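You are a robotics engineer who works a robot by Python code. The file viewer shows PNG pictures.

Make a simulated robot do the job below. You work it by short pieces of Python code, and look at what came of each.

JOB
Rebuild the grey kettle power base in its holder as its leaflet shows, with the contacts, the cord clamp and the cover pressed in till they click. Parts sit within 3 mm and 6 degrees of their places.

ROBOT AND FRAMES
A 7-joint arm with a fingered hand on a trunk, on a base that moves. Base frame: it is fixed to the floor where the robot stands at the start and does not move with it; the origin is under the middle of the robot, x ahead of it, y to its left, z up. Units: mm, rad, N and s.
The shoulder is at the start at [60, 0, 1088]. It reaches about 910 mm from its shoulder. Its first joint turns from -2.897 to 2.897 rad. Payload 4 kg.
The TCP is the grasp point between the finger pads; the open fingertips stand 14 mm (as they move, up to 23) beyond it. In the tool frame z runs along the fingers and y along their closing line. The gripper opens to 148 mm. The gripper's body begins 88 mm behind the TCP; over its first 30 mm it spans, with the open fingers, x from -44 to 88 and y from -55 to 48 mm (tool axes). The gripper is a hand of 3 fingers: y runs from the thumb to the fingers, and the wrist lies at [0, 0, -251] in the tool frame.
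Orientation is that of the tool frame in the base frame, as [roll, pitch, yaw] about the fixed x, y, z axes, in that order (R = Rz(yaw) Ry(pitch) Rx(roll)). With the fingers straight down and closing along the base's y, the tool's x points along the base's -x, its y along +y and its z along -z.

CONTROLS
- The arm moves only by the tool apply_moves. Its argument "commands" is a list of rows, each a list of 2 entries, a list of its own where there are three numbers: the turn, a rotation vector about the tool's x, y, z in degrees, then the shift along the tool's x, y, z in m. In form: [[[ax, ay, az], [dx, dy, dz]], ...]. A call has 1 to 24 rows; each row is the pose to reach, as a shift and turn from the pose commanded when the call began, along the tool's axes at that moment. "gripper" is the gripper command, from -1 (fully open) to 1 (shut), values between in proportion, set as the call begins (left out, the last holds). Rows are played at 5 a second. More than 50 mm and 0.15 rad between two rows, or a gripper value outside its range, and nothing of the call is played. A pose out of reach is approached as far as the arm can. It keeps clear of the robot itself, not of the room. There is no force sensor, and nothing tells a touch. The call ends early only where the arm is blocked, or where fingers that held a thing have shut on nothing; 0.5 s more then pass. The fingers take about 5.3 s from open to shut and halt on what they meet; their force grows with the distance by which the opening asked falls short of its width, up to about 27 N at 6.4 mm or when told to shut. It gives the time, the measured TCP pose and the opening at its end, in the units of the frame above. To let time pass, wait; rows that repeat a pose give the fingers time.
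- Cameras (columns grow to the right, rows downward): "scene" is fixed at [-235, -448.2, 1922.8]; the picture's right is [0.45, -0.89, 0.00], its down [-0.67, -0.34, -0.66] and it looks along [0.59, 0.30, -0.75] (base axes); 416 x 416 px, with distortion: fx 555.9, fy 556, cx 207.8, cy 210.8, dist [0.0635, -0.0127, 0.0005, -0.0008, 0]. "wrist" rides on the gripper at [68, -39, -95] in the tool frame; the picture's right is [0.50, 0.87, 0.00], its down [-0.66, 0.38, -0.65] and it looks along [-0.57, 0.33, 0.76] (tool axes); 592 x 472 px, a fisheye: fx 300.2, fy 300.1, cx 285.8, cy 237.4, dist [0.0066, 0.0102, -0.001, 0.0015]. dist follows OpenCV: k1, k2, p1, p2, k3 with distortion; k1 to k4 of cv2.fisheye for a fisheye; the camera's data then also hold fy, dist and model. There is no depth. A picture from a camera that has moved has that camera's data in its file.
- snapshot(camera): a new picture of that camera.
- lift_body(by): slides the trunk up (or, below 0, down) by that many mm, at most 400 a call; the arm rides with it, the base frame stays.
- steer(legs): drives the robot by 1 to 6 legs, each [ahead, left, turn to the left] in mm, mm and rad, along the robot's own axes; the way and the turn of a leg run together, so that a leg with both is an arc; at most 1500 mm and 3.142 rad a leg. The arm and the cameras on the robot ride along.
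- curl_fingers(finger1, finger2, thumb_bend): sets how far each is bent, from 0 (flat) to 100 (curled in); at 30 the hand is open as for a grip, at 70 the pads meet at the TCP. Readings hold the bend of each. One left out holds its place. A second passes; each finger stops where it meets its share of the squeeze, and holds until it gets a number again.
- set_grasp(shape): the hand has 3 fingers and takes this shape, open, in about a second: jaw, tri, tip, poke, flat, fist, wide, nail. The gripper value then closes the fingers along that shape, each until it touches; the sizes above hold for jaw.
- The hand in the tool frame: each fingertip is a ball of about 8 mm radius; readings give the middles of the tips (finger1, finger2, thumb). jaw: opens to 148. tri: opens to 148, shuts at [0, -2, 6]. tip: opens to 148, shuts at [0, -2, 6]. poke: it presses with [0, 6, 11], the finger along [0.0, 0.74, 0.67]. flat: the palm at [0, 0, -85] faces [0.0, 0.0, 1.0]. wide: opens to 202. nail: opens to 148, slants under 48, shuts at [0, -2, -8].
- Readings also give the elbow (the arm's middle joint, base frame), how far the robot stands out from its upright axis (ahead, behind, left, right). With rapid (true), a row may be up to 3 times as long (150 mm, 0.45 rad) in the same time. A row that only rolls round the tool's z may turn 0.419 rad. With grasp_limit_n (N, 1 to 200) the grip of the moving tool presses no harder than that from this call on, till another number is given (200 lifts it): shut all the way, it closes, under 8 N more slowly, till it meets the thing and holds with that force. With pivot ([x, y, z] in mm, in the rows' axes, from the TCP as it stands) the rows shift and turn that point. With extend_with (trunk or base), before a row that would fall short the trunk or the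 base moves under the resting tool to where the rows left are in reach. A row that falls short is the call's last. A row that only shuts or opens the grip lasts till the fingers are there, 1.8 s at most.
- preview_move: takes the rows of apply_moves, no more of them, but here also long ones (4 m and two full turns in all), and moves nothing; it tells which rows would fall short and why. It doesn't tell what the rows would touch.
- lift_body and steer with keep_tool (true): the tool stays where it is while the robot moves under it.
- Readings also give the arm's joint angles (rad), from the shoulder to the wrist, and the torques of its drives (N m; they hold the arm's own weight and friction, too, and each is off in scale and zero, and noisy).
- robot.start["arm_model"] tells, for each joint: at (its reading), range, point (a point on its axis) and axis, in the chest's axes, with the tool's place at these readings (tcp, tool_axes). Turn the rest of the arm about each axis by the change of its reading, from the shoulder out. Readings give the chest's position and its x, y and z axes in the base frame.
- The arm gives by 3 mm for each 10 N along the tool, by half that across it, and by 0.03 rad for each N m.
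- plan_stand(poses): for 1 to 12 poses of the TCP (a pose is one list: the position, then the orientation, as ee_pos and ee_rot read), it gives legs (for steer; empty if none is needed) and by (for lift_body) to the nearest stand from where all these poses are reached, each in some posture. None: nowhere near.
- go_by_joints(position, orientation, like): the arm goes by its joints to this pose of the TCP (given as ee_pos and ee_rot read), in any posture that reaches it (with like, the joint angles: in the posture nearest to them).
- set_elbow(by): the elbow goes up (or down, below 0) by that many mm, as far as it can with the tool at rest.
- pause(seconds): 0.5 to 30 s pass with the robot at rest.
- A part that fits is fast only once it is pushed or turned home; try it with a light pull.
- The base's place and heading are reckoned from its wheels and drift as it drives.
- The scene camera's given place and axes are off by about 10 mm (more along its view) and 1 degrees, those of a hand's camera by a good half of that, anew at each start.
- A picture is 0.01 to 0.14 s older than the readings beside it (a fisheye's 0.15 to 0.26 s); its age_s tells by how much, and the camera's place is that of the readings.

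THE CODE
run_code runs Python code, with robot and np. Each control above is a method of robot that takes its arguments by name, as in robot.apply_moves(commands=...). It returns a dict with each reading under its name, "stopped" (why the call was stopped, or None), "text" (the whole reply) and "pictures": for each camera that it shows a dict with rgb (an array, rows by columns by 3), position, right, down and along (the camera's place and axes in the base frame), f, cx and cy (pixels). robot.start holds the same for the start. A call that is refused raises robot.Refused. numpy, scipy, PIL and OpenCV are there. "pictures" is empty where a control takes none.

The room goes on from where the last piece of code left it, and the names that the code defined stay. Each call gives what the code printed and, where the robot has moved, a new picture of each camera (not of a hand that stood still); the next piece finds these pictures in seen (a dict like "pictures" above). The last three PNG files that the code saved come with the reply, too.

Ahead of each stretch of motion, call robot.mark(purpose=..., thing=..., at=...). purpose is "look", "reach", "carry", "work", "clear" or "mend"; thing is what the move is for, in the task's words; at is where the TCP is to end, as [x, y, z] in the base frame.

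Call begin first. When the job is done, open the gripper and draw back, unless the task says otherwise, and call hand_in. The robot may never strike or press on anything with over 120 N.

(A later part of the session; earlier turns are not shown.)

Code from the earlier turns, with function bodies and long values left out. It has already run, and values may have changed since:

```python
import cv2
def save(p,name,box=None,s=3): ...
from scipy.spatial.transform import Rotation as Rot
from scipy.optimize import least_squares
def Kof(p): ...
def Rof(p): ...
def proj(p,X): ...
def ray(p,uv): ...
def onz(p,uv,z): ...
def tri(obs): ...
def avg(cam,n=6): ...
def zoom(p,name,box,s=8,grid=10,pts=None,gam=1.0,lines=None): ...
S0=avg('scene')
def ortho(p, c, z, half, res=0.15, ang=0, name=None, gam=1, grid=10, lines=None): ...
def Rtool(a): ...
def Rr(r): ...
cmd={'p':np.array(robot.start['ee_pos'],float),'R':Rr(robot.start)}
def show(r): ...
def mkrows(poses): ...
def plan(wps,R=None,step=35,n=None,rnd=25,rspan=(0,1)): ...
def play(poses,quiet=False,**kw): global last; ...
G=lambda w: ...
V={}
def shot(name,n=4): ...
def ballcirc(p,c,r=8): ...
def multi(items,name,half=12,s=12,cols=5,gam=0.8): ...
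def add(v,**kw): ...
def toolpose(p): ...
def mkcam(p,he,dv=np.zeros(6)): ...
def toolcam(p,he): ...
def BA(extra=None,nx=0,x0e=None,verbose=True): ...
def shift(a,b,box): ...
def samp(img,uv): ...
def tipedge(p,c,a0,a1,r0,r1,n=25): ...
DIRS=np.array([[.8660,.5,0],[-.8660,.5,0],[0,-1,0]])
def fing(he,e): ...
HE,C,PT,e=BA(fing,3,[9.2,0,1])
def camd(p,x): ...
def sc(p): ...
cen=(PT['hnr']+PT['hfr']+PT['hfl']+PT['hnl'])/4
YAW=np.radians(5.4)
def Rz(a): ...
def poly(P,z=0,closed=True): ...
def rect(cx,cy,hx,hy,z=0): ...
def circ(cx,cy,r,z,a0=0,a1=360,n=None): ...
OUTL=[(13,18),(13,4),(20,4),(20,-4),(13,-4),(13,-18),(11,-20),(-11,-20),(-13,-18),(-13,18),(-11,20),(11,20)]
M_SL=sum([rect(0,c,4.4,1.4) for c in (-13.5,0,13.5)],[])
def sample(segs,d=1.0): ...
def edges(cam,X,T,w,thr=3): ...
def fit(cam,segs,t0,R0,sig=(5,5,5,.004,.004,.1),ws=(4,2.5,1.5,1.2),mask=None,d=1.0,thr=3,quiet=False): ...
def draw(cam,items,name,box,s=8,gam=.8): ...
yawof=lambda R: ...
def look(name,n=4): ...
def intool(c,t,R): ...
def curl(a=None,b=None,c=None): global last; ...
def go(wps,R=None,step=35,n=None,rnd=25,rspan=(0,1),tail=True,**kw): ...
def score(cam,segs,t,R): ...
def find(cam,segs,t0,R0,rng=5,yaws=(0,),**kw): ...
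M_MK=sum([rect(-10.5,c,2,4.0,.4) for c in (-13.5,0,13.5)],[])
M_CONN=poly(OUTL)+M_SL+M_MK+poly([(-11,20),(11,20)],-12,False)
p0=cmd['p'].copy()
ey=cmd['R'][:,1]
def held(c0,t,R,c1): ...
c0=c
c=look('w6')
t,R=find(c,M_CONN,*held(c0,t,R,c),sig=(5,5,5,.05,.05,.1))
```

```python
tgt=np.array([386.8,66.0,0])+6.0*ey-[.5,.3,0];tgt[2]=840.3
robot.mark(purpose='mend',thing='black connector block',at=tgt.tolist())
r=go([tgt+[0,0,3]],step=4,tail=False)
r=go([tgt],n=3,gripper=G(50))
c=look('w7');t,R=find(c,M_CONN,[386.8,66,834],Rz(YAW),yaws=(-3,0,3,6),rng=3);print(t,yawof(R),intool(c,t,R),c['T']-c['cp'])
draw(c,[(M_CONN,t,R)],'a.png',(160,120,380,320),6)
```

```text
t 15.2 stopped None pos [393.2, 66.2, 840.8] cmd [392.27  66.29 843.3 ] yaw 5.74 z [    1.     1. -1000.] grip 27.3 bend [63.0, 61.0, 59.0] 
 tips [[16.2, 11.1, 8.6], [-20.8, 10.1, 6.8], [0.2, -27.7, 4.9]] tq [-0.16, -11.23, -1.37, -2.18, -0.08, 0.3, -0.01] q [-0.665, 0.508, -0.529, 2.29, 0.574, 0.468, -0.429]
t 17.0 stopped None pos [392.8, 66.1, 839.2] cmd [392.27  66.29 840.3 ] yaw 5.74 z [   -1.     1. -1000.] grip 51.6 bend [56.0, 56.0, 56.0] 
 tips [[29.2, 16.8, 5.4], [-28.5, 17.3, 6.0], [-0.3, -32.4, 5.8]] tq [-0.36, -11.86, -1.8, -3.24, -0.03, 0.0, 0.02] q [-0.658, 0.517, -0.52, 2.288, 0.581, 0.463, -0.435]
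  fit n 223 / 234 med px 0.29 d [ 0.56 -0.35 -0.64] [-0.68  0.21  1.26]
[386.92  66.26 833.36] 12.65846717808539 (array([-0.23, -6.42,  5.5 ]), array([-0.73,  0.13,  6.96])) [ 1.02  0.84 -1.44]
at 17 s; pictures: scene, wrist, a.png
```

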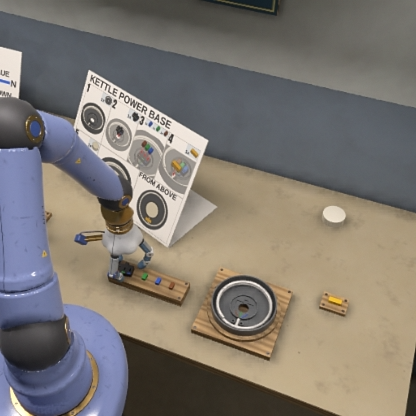

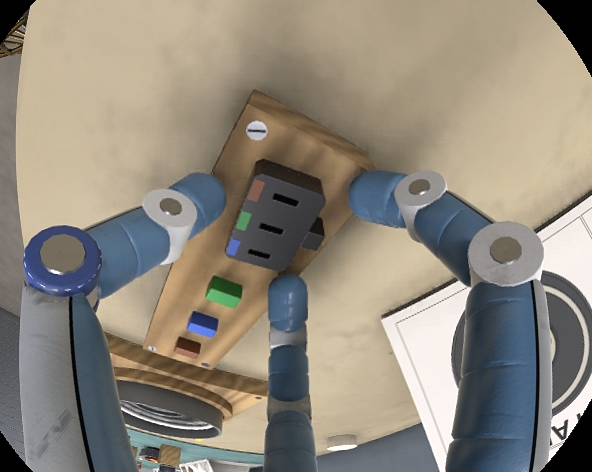

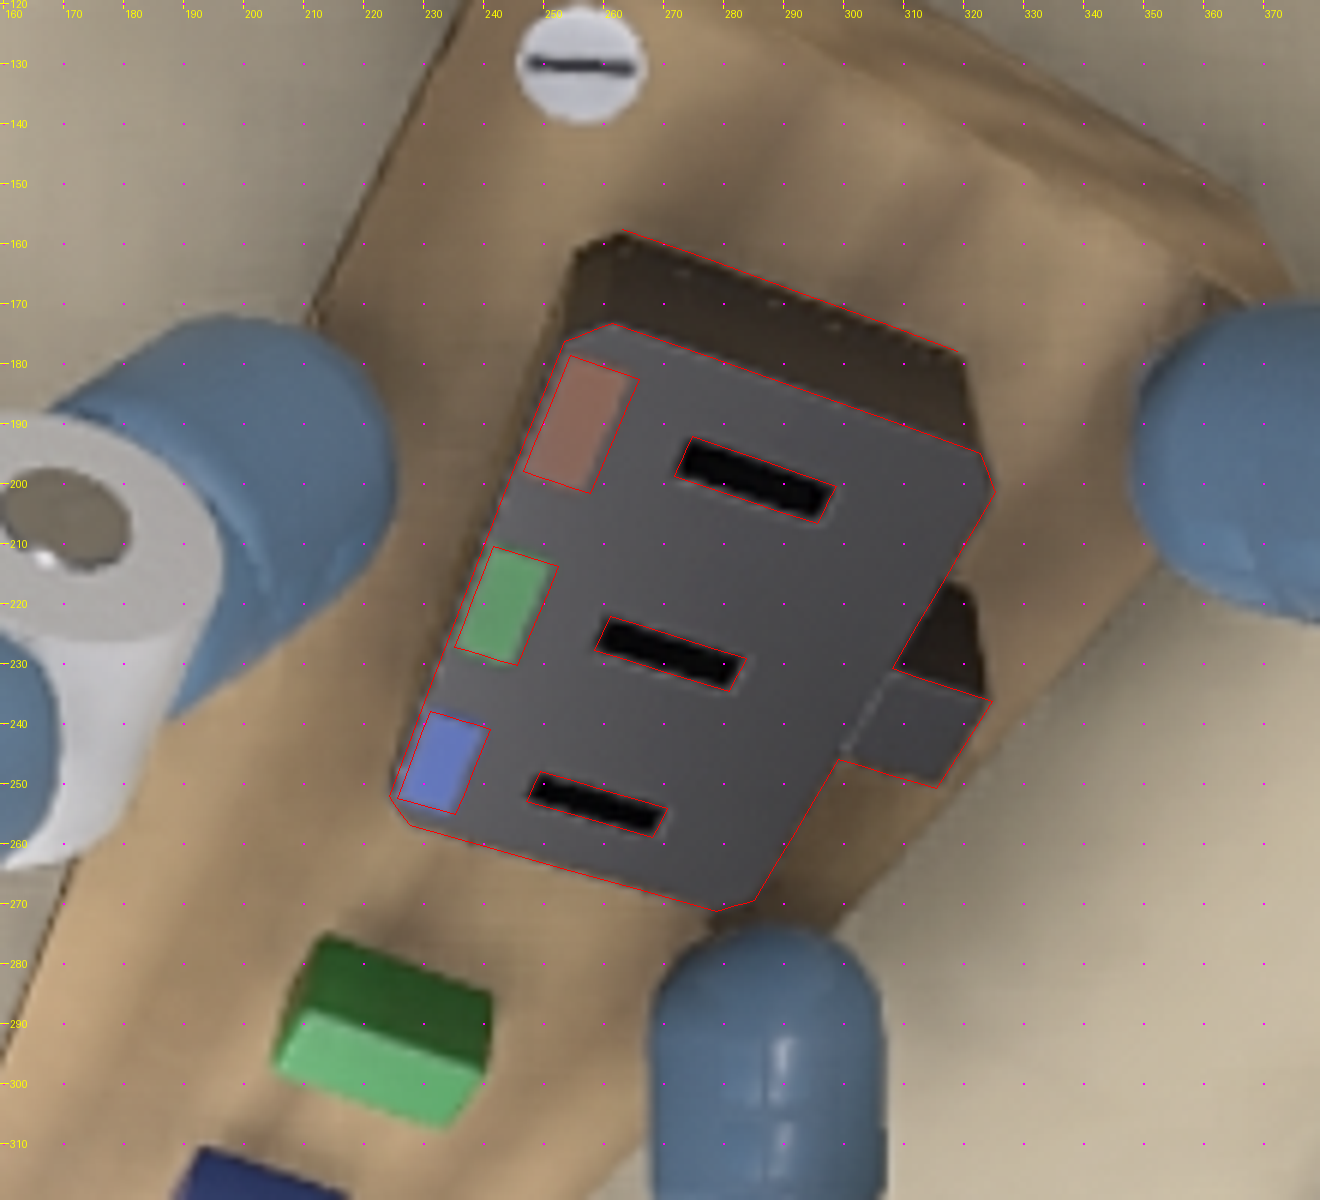

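```python
tc=toolcam(V['w0'],HE)
def onplane(uv,i,d):
    nrm=np.cross(DIRS[i],[0,0,1]);nrm*=np.sign(nrm@tc['position']);a=ray(tc,uv);X=tc['position']+a*(d-tc['position']@nrm)/(a@nrm);return np.array([X@DIRS[i],X[2]])
for r_,f1,th,f1m,thm in [(82,(512.3,157.8),(58.5,161),(549,249),(29,254)),(42.4,(443,178.7),(146.5,198.5),(526,248),(41,255)),(35.8,(424.3,184.2),(164.2,204),(510.5,249),(56,253.5)),(26.3,(398.5,193.5),None,(487,252),None)]:
    a=onplane(f1,0,9.5);m=onplane(f1m,0,10.5)
    print(r_,'distal',a,None if th is None else onplane(th,2,9.5),'mid',m,'len',np.linalg.norm(a-m).round(1),'to tip',np.hypot(a[0]-r_,6-a[1]).round(1),'slant',np.degrees(np.arctan2(a[0]-r_,6-a[1])).round(1))
zoom(S0,'a.png',(140,280,260,340),12)
S4=avg('scene',8);zoom(S4,'b.png',(95,235,165,295),18,gam=.8)
zoom(V['w0'],'c.png',(250,315,330,430),10,gam=.7)
```

```text
82 distal [ 75.69 -17.77] [ 76.37 -17.3 ] mid [ 64.58 -48.51] len 32.7 to tip 24.6 slant -14.9
42.4 distal [ 54.8  -13.58] [ 48.2  -17.22] mid [ 60.43 -45.8 ] len 32.7 to tip 23.2 slant 32.3
35.8 distal [ 49.34 -12.39] [ 43.21 -16.48] mid [ 57.4  -44.33] len 32.9 to tip 22.8 slant 36.4
26.3 distal [ 41.54 -11.44] None mid [ 52.63 -42.47] len 32.9 to tip 23.2 slant 41.1
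at 17 s; pictures: a.png, b.png, c.png
```

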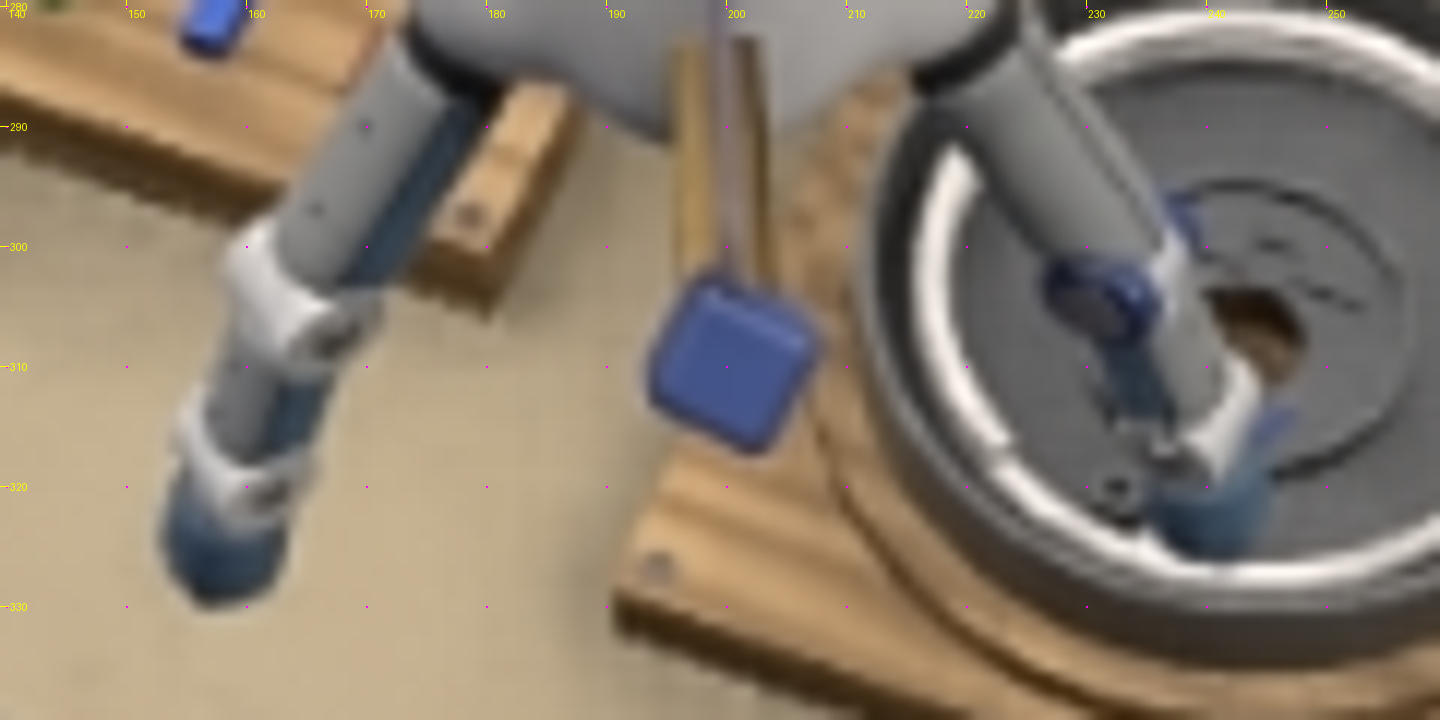

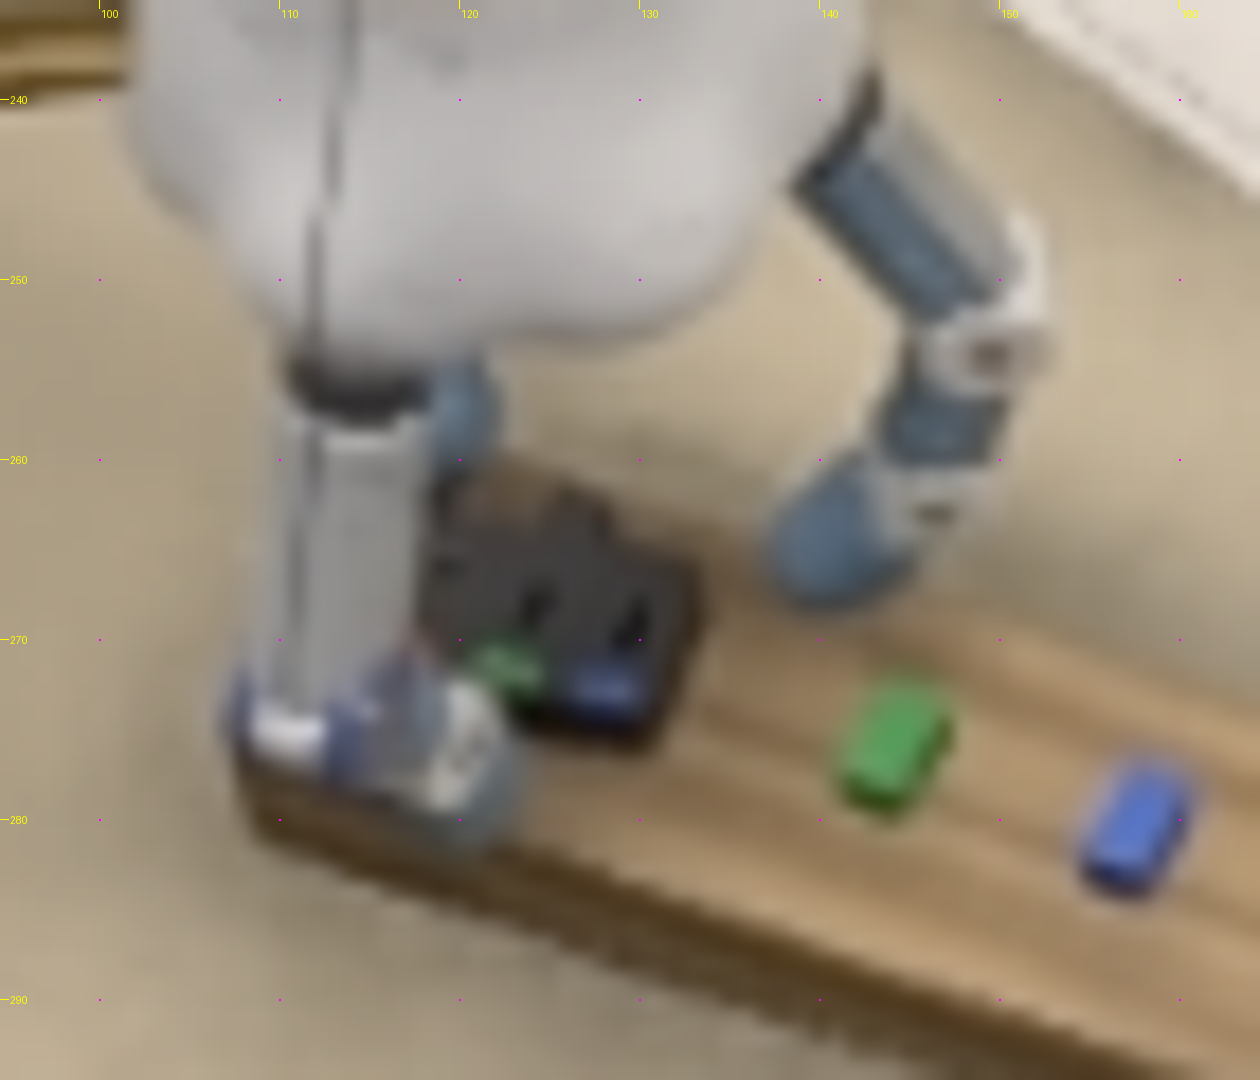

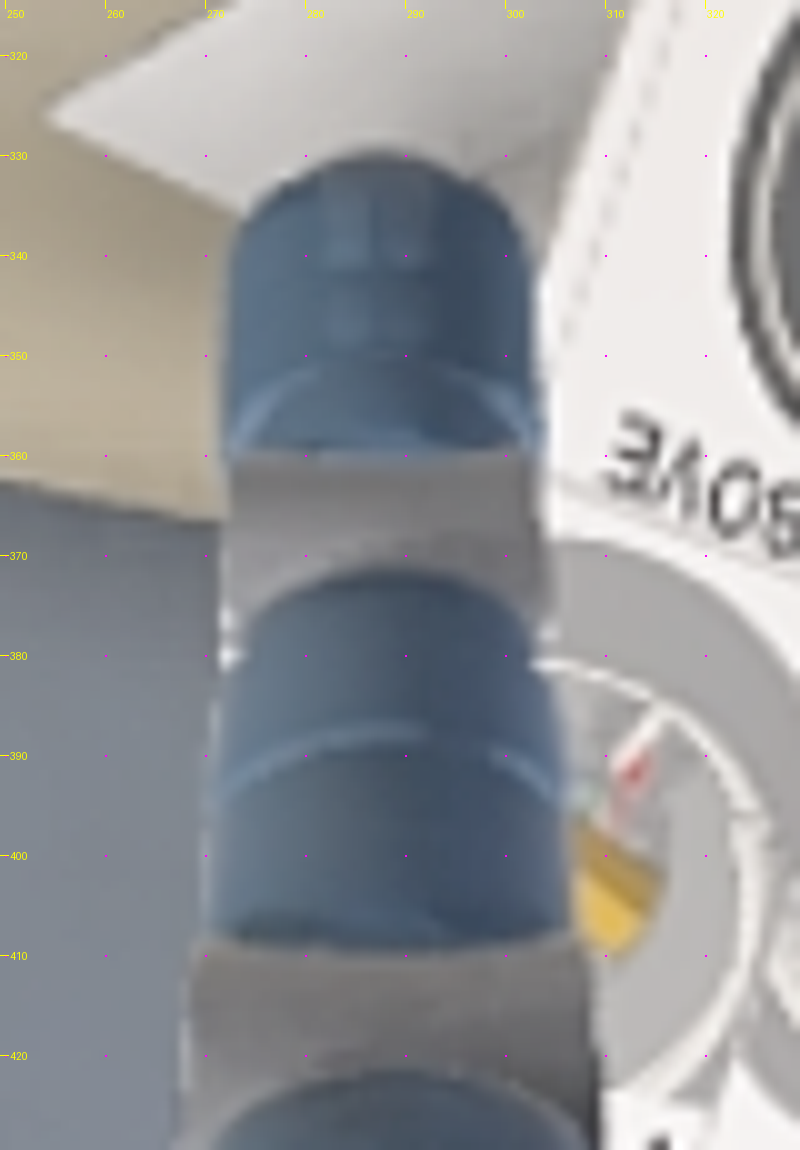

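```python
def aim(c,t,R,want,dyaw=0):
    # commanded pose that puts the part at 'want' in the tool frame, with the tool's y along the part's x
    a=np.radians(yawof(R)+dyaw);Rn=Rtool(a);Tn=t-Rn@np.array(want,float)
    da=a-np.arctan2(c['R'][1,1],c['R'][0,1])
    return cmd['p']+Tn-c['T'],Rz(da)@cmd['R']
tgt,Rn=aim(c,t,R,[0,-6.2,5.5]);print(tgt)
go([tgt],Rn,tail=False)
go([tgt],n=1,tail=False,gripper=G(25),grasp_limit_n=5)
c=look('w8');t,R=find(c,M_CONN,t,R,yaws=(-3,0,3),rng=3,sig=(5,5,5,.05,.05,.1));print(t,yawof(R),intool(c,t,R),c['T']-c['cp'])
draw(c,[(M_CONN,t,R)],'a.png',(160,120,380,320),6)
```

```text
[391.95  66.78 840.3 ]
t 17.7 stopped None pos [392.6, 66.3, 839.1] cmd [391.95  66.78 840.3 ] yaw 12.33 z [    1.    -1. -1000.] grip 51.3 bend [56.0, 57.0, 56.0] 
 tips [[29.2, 16.8, 5.4], [-29.0, 16.0, 5.6], [-0.3, -32.4, 5.8]] tq [0.09, -11.95, -1.32, -2.99, -0.07, -0.07, 0.03] q [-0.632, 0.51, -0.489, 2.29, 0.548, 0.454, -0.522]
t 18.8 stopped None pos [392.7, 66.4, 838.8] cmd [391.95  66.78 840.3 ] yaw 12.44 z [    1.    -1. -1000.] grip 35.3 bend [62.0, 62.0, 60.0] 
 tips [[19.7, 12.1, 5.1], [-19.8, 11.9, 4.5], [0.1, -25.0, 4.9]] tq [-0.48, -11.6, -1.69, -3.43, 0.01, -0.06, 0.04] q [-0.632, 0.51, -0.487, 2.288, 0.548, 0.454, -0.522]
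  fit n 212 / 234 med px 0.29 d [0.07 0.28 0.67] [-1.73 -1.35  2.67]
[387.9   67.06 834.03] 18.35941599602196 (array([ 1.21, -4.89,  4.74]), array([-2.34, -1.21,  5.87])) [ 1.    0.15 -1.53]
at 19 s; pictures: scene, wrist, a.png
```

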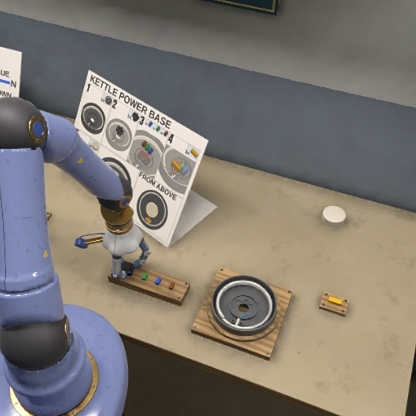

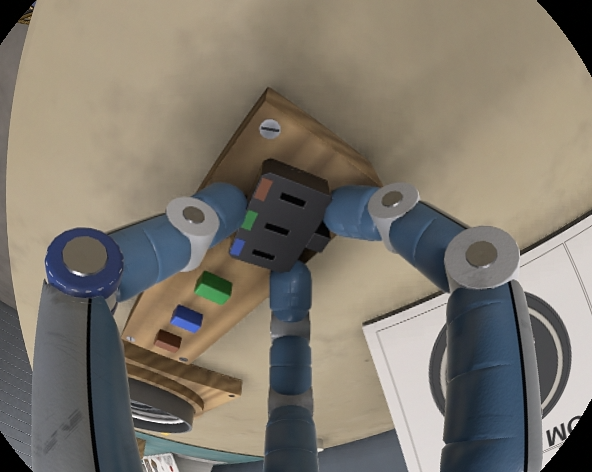

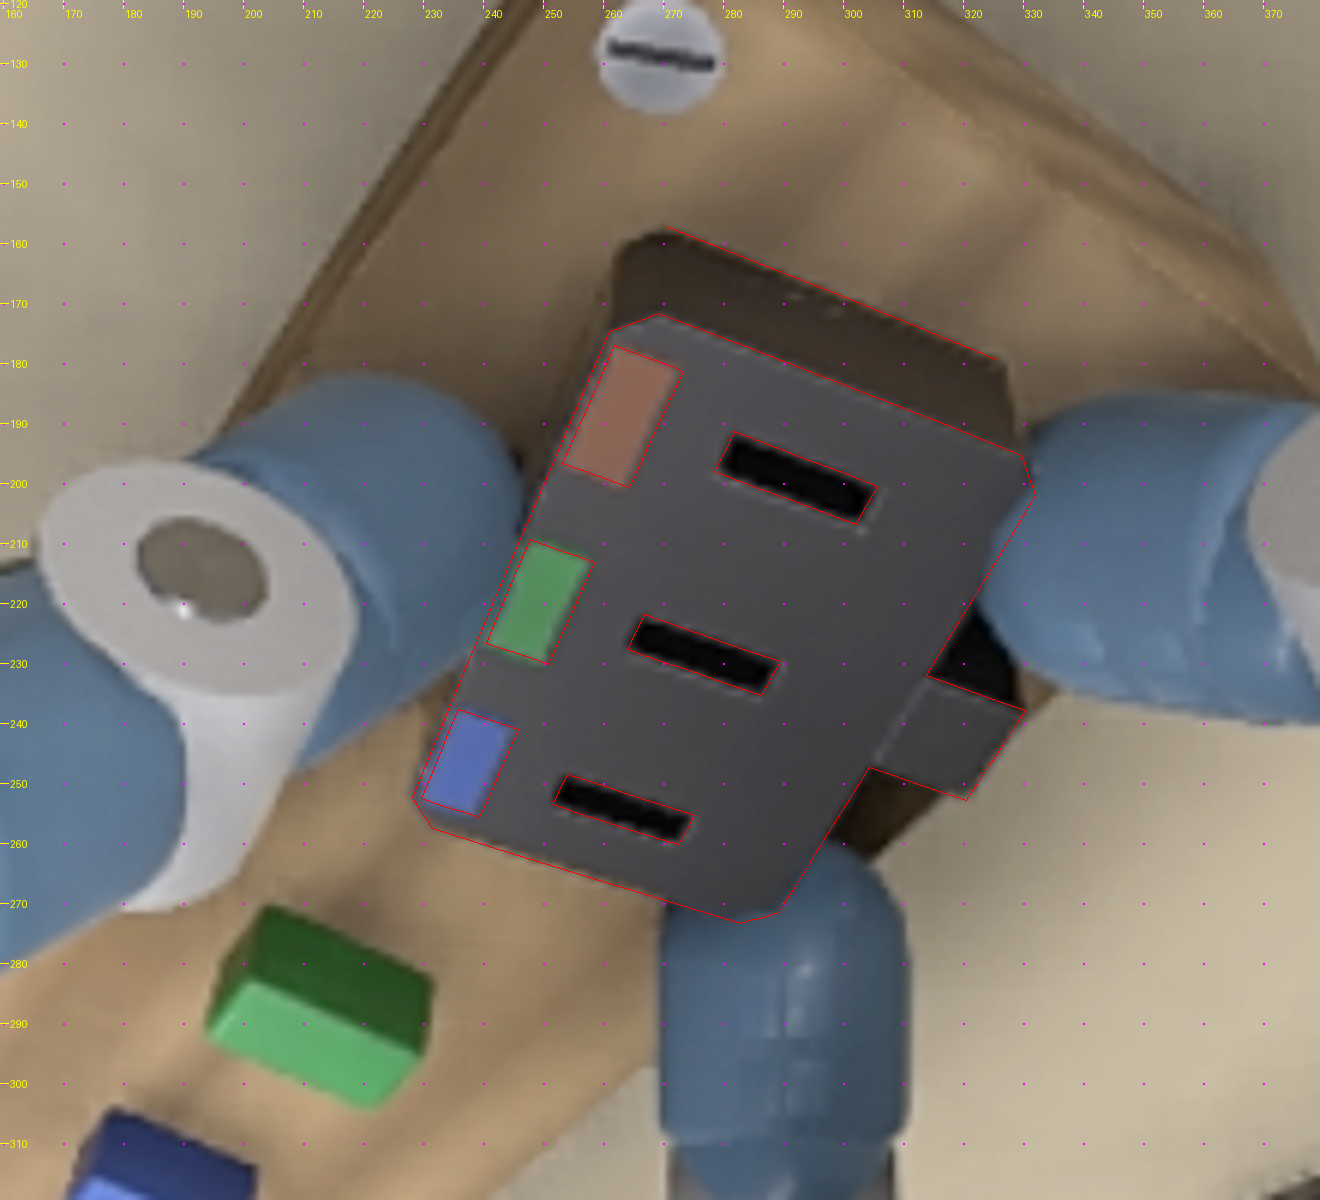

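```python
robot.mark(purpose='carry',thing='black connector block',at=[429,-226,841])
c0=c;p0=cmd['p'].copy()
r=go([p0+[-.7,-.6,3],p0+[-.7,-.6,24]],rnd=1,step=6)
c=look('w9');t,R=find(c,M_CONN,*held(c0,t,R,c),yaws=(-3,0,3),sig=(5,5,5,.05,.05,.1));print(t,yawof(R),intool(c,t,R),c['T']-c['cp'])
draw(c,[(M_CONN,t,R)],'a.png',(160,100,380,320),6)
```

```text
t 20.6 stopped None pos [391.4, 66.4, 862.4] cmd [391.25  66.18 864.3 ] yaw 12.44 z [    1.    -1. -1000.] grip 34.1 bend [61.0, 63.0, 61.0] 
 tips [[22.2, 11.1, 5.4], [-19.0, 9.0, 5.2], [0.2, -23.1, 4.5]] tq [-0.4, -10.54, -1.6, -3.87, 0.01, -0.04, 0.03] q [-0.689, 0.445, -0.553, 2.292, 0.475, 0.515, -0.457]
  fit n 124 / 234 med px 0.35 d [-0.25  0.98  1.45] [2.9  9.81 3.  ]
[389.17  70.6  858.92] 24.179746535620943 (array([ 4.86, -1.16,  3.34]), array([-0.2 ,  8.8 , 11.67])) [ 0.1  -0.08 -2.03]
at 21 s; pictures: scene, wrist, a.png
```

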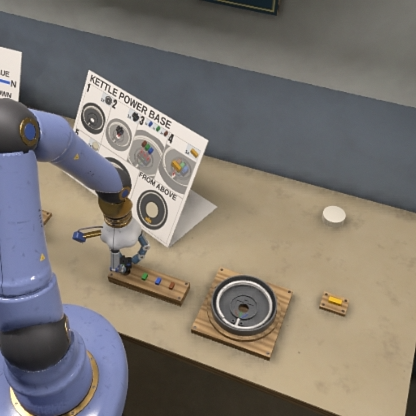

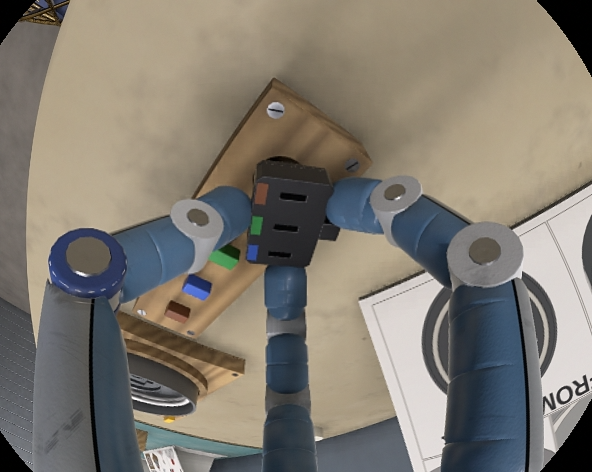

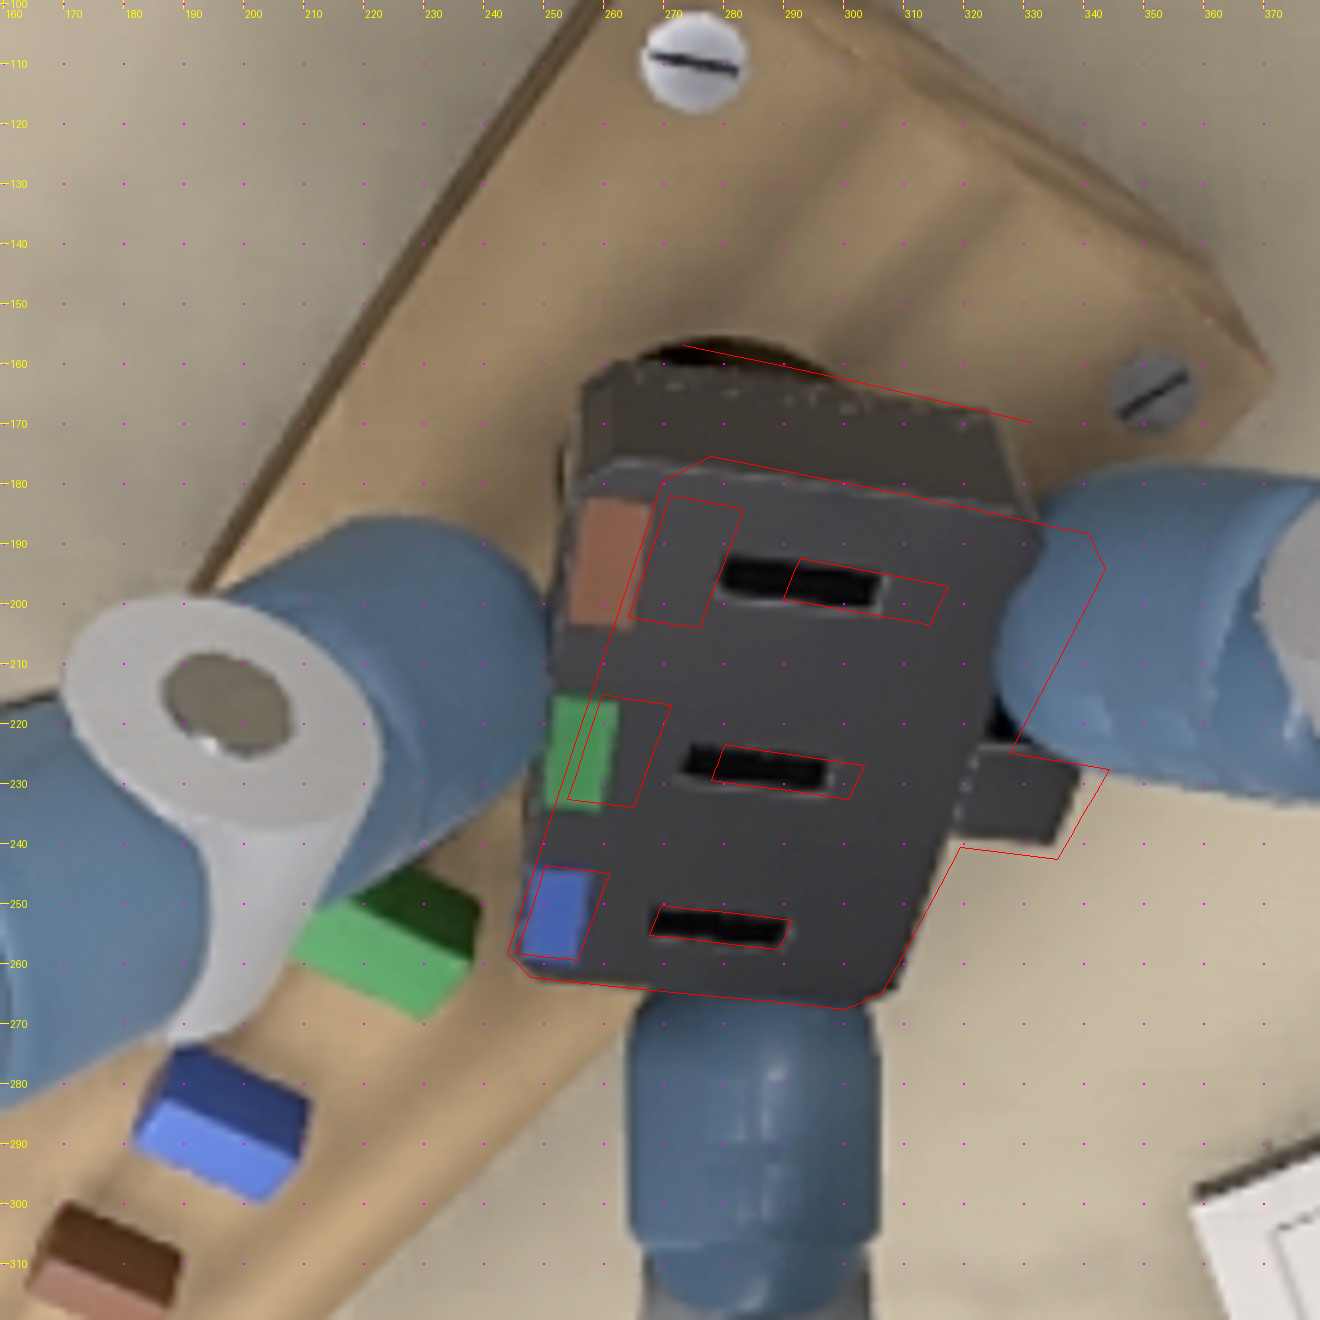

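```python
def pnp(cam,pts,t0,R0,sig=(20,20,20,.3,.3,1)):
    X=np.array([p[0] for p in pts],float);uv=np.array([p[1] for p in pts],float);t0=np.array(t0,float)
    pose=lambda x:(t0+x[:3],R0@Rot.from_rotvec(x[3:]).as_matrix())
    def f(x):
        t,R=pose(x);return np.r_[(proj(cam,t+X@R.T)-uv).ravel()/.5,x/np.array(sig)]
    s=least_squares(f,np.zeros(6),x_scale=[1,1,1,.02,.02,.02]);print('  pnp res',np.round(s.fun[:-6]*.5,1));return pose(s.x)
t,R=pnp(c,[((0,13.5,0),(292.8,196.3)),((0,0,0),(285.2,227.7)),((0,-13.5,0),(279.3,254)),((-10.5,0,.4),(256.4,225)),((-10.5,13.5,.4),(260.8,193)),((-10.5,-13.5,.4),(251.8,252)),((20,-4,0),(335,240.3))],t,Rz(np.radians(34)))
t,R=fit(c,M_CONN,t,R,sig=(5,5,5,.05,.05,.1),ws=(2,1.5,1.2));print(t,yawof(R),intool(c,t,R),c['T']-c['cp'])
draw(c,[(M_CONN,t,R)],'a.png',(200,140,380,300),7)
```

```text
pnp res [-0.2 -0.1  0.1 -0.4 -0.2 -0.2 -0.3  0.1  0.3  0.2  0.2  0.2  0.1  0.2]
  fit n 210 / 234 med px 0.33 d [ 0.1  -0.5  -0.51] [-0.4  -0.7   0.32]
[388.12  68.78 857.62] 31.980001712510443 (array([ 3.31, -2.57,  4.65]), array([-0.19,  2.5 , 19.53])) [ 0.1  -0.08 -2.03]
at 21 s; pictures: a.png
```

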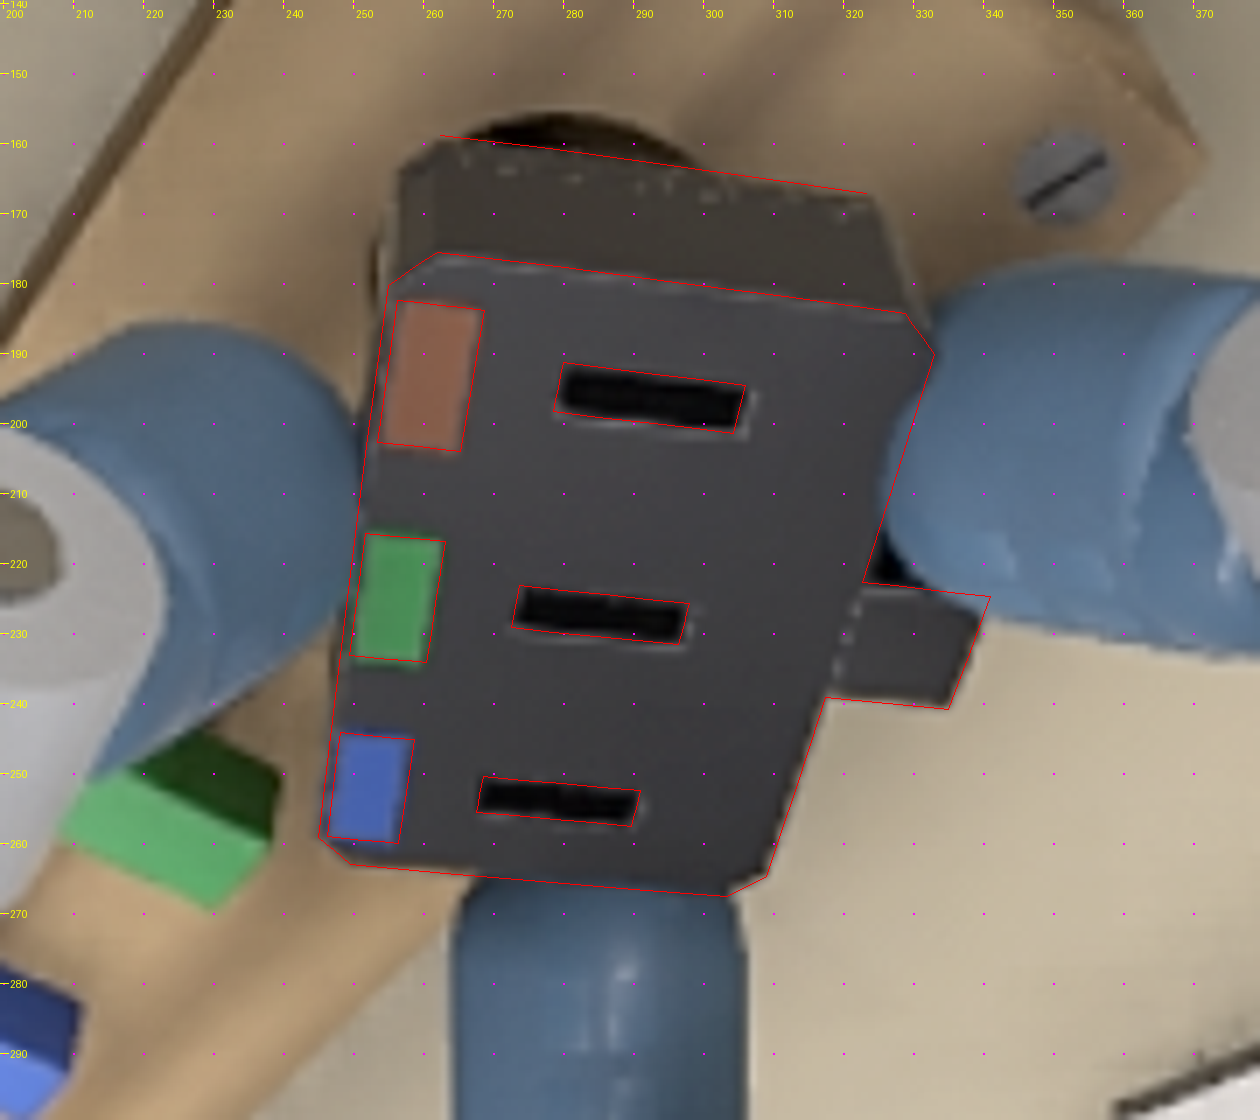

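```python
def fmask(cam,grow=3):
    a=cv2.GaussianBlur(cam['rgb'].astype(np.float32),(0,0),1);r,g,b=a[...,0],a[...,1],a[...,2]
    m=(b>r*1.35+3)&(g>r*1.12)&(b<g*1.6)
    m=cv2.morphologyEx(m.astype(np.uint8),cv2.MORPH_OPEN,np.ones((7,7),np.uint8))
    return cv2.dilate(m,cv2.getStructuringElement(cv2.MORPH_ELLIPSE,(2*grow+1,2*grow+1)))>0
def pfit(cams,model,x0,sig,ws=(4,2.5,1.5,1.2),thr=2):
    x0=np.array(x0,float);x=x0.copy();sig=np.array(sig,float)
    def pts(x):
        S=np.array(model(x));T=S[:,1]-S[:,0];return S.mean(1),T/np.linalg.norm(T,axis=1)[:,None]
    ms=[fmask(c) for c in cams]
    for w in ws:
        X,T=pts(x);E=[]
        for c,m in zip(cams,ms):
            e,n,ok=edges(c,X,T,w,thr);H,W=m.shape
            ok&=~m[np.clip(e[:,1].round().astype(int),0,H-1),np.clip(e[:,0].round().astype(int),0,W-1)];E.append((e,n,ok))
        def f(x):
            X,_=pts(x);return np.concatenate([((proj(c,X[ok])-e[ok])*n[ok]).sum(1)/.4 for c,(e,n,ok) in zip(cams,E)]+[(x-x0)/sig])
        s=least_squares(f,x,loss='cauchy',f_scale=max(1,w/1.2),x_scale=sig);x=s.x
    print('  pfit med',np.median(np.abs(s.fun))*.4,[int(e[2].sum()) for e in E]);return x
def split(segs,n=6): return [(a+(b-a)*(i+.5)/(n+1),a+(b-a)*(i+1.5)/(n+1)) for a,b in segs for i in range(n)]
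def xf(segs,t,R): return [(t+R@a,t+R@b) for a,b in segs]
for z in (846,848,850):
    P_=[onz(C['w1'],uv,z)[:2] for uv in [(159.5,170),(296,46),(433,160),(290,285.5)]];print(z,[np.linalg.norm(q-cen[:2]).round(1) for q in P_])
for z in (827,828,829):
    P_=[onz(C['w1'],uv,z)[:2] for uv in [(241,172),(297,124),(351.3,165),(297,221.5)]];print(z,[np.linalg.norm(q-cen[:2]).round(1) for q in P_])
print([Rz(-YAW)@(PT[k]-cen) for k in ('bossL','bossR','pkFR')])
ortho(C['w1'],cen,829.15,(55,40),0.08,YAW,'a.png',.8,5)
ortho(C['w1'],cen,848,(82,82),0.14,YAW,'b.png',.8,10)
```

```text
846 [np.float64(73.7), np.float64(73.8), np.float64(73.8), np.float64(73.7)]
848 [np.float64(73.0), np.float64(73.9), np.float64(73.0), np.float64(71.4)]
850 [np.float64(72.3), np.float64(74.1), np.float64(72.2), np.float64(69.0)]
827 [np.float64(31.9), np.float64(31.3), np.float64(31.8), np.float64(33.3)]
828 [np.float64(31.8), np.float64(31.7), np.float64(31.7), np.float64(32.5)]
829 [np.float64(31.7), np.float64(32.0), np.float64(31.6), np.float64(31.8)]
[array([-43.95,   9.5 ,  11.79]), array([-44.12,  -9.43,  11.81]), array([ 13.33, -20.35,   6.84])]
at 21 s; pictures: a.png, b.png
```

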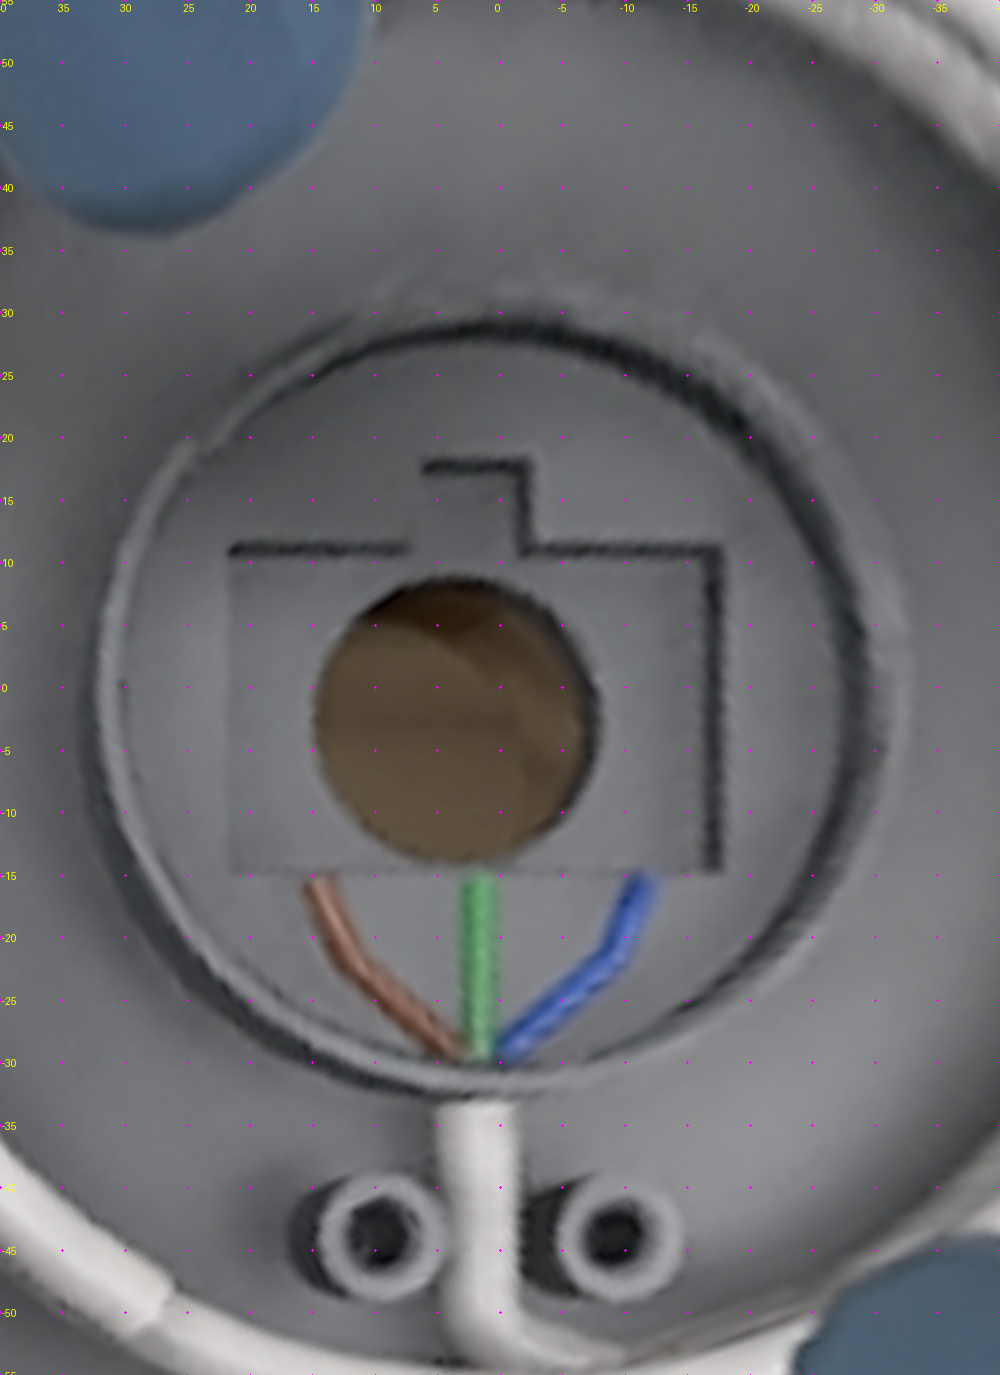

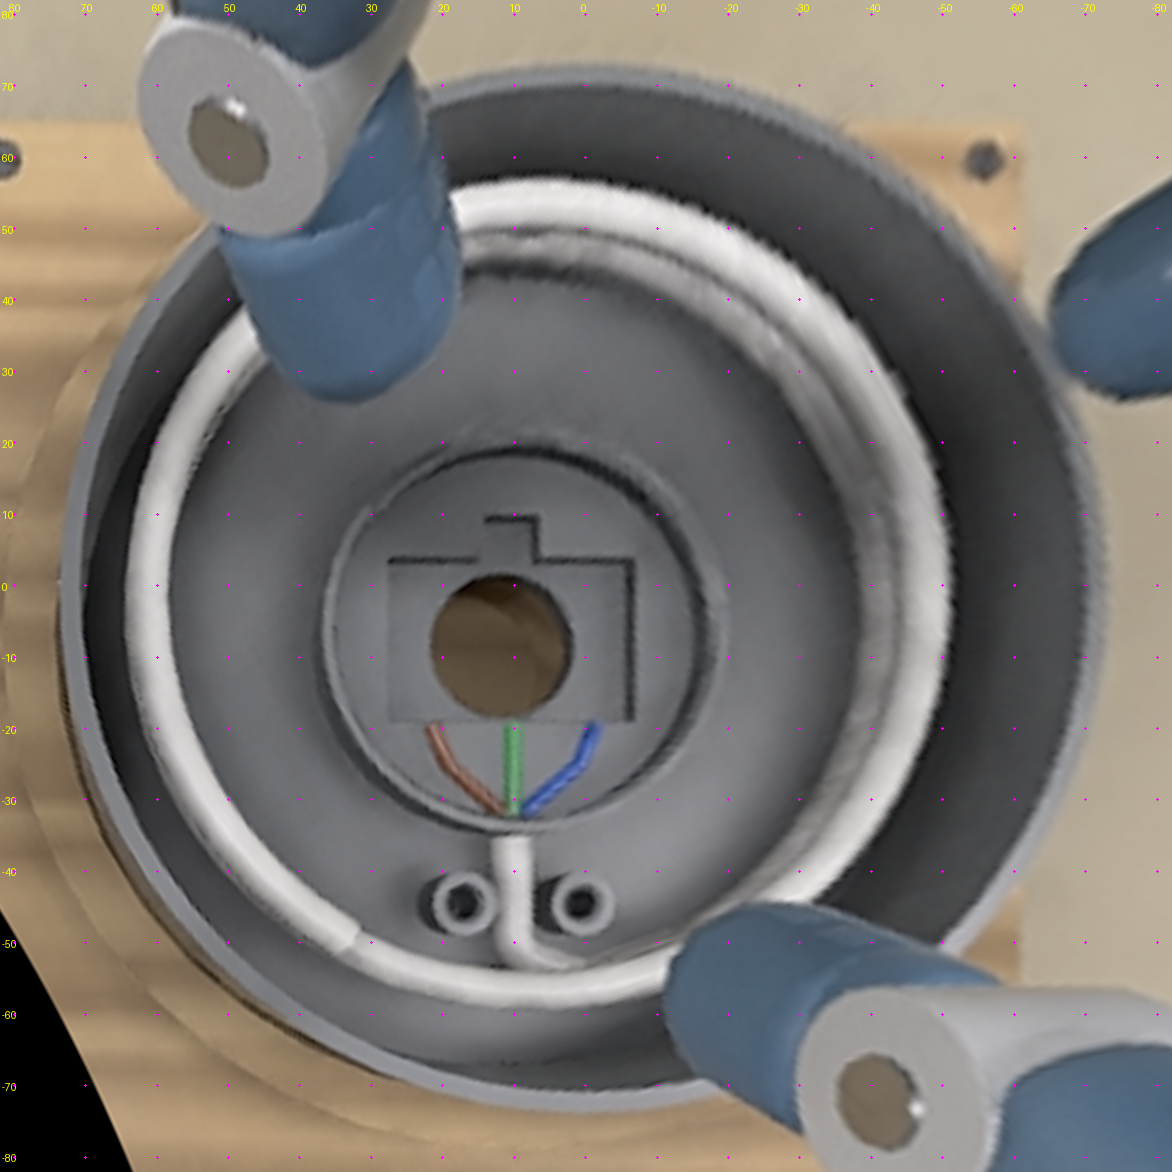

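```python
B0=np.array([cen[0],cen[1],824.2])
def basem(x):
    return circ(0,0,x[1],x[0],n=120)+circ(0,0,x[2],x[0],n=120)+circ(0,0,x[4],x[3],60,200)+circ(0,0,x[5],x[3],-130,40)+sum([circ(x[7],s*x[8],x[9],x[6],n=16)+circ(x[7],s*x[8],x[10],x[6],n=12) for s in (1,-1)],[])+circ(0,0,x[12],x[11],40,230)+circ(0,0,x[5],x[13],-120,20)+circ(0,0,x[4],x[14],90,170)
xb=pfit([C['w1']],lambda x:xf(basem(x),B0,Rz(YAW)),[21.8,74,71.5,4.5,31.8,29.7,4.95,-44,9.5,5,2.9,-3,12,0,-3],[1,1,1,1,1,1,.2,.2,.2,.5,.5,1,1,1,3],ws=(1.5,1.5,1.2));print(xb)
POCK=poly([(13.4,20.4),(13.4,4.4)],0,False)+poly([(20.4,4.4),(20.4,-4.4),(13.4,-4.4),(13.4,-20.4),(-13.4,-20.4)],0,False)
SCR=sum([circ(*(Rz(-YAW)@(PT[k]-B0))[:2],3.5,PT[k][2]-B0[2],n=12) for k in ('hnl','hnr','hfl','hfr')],[])
M_BASE=basem(xb)+POCK+SCR
draw(C['w1'],[(M_BASE,B0,Rz(YAW))],'a.png',(150,35,500,300),4)
draw(C['w1'],[(M_BASE,B0,Rz(YAW))],'b.png',(200,105,360,230),9)
```

```text
Traceback (most recent call last):
  File "code28", line 5, in <module>
    xb=pfit([C['w1']],lambda x:xf(basem(x),B0,Rz(YAW)),[21.8,74,71.5,4.5,31.8,29.7,4.95,-44,9.5,5,2.9,-3,12,0,-3],[1,1,1,1,1,1,.2,.2,.2,.5,.5,1,1,1,3],ws=(1.5,1.5,1.2));print(xb)
  File "code27", line 19, in pfit
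    s=least_squares(f,x,loss='cauchy',f_scale=max(1,w/1.2),x_scale=sig);x=s.x
  File "code27", line 18, in f
    X,_=pts(x);return np.concatenate([((proj(c,X[ok])-e[ok])*n[ok]).sum(1)/.4 for c,(e,n,ok) in zip(cams,E)]+[(x-x0)/sig])
                                               ~^^^^
IndexError: boolean index did not match indexed array along axis 0; size of axis is 460 but size of corresponding boolean axis is 455
at 21 s; pictures: none, as the robot has not moved
```

```python
def basem(x):
    return circ(0,0,x[1],x[0],n=120)+circ(0,0,x[2],x[0],n=120)+circ(0,0,x[4],x[3],60,200,40)+circ(0,0,x[5],x[3],-130,40,44)+sum([circ(x[7],s*x[8],x[9],x[6],n=16)+circ(x[7],s*x[8],x[10],x[6],n=12) for s in (1,-1)],[])+circ(0,0,x[12],x[11],40,230,20)+circ(0,0,x[5],x[13],-120,20,30)+circ(0,0,x[4],x[14],90,170,20)
xb=pfit([C['w1']],lambda x:xf(basem(x),B0,Rz(YAW)),[21.8,74,71.5,4.5,31.8,29.7,4.95,-44,9.5,5,2.9,-3,12,0,-3],[1,1,1,1,1,1,.2,.2,.2,.5,.5,1,1,1,3],ws=(1.5,1.5,1.2));print(xb)
POCK=poly([(13.4,20.4),(13.4,4.4)],0,False)+poly([(20.4,4.4),(20.4,-4.4),(13.4,-4.4),(13.4,-20.4),(-13.4,-20.4)],0,False)
SCR=sum([circ(*(Rz(-YAW)@(PT[k]-B0))[:2],3.5,PT[k][2]-B0[2],n=12) for k in ('hnl','hnr','hfl','hfr')],[])
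M_BASE=basem(xb)+POCK+SCR
draw(C['w1'],[(M_BASE,B0,Rz(YAW))],'a.png',(150,35,500,300),4)
draw(C['w1'],[(M_BASE,B0,Rz(YAW))],'b.png',(200,105,360,230),9)
```

```text
pfit med 0.10538937855083325 [398]
[ 23.19  73.77  70.89   4.84  32.21  29.67   5.08 -43.95   9.5    5.07   3.13  -2.73  12.41   1.1   -2.57]
at 21 s; pictures: a.png, b.png
```

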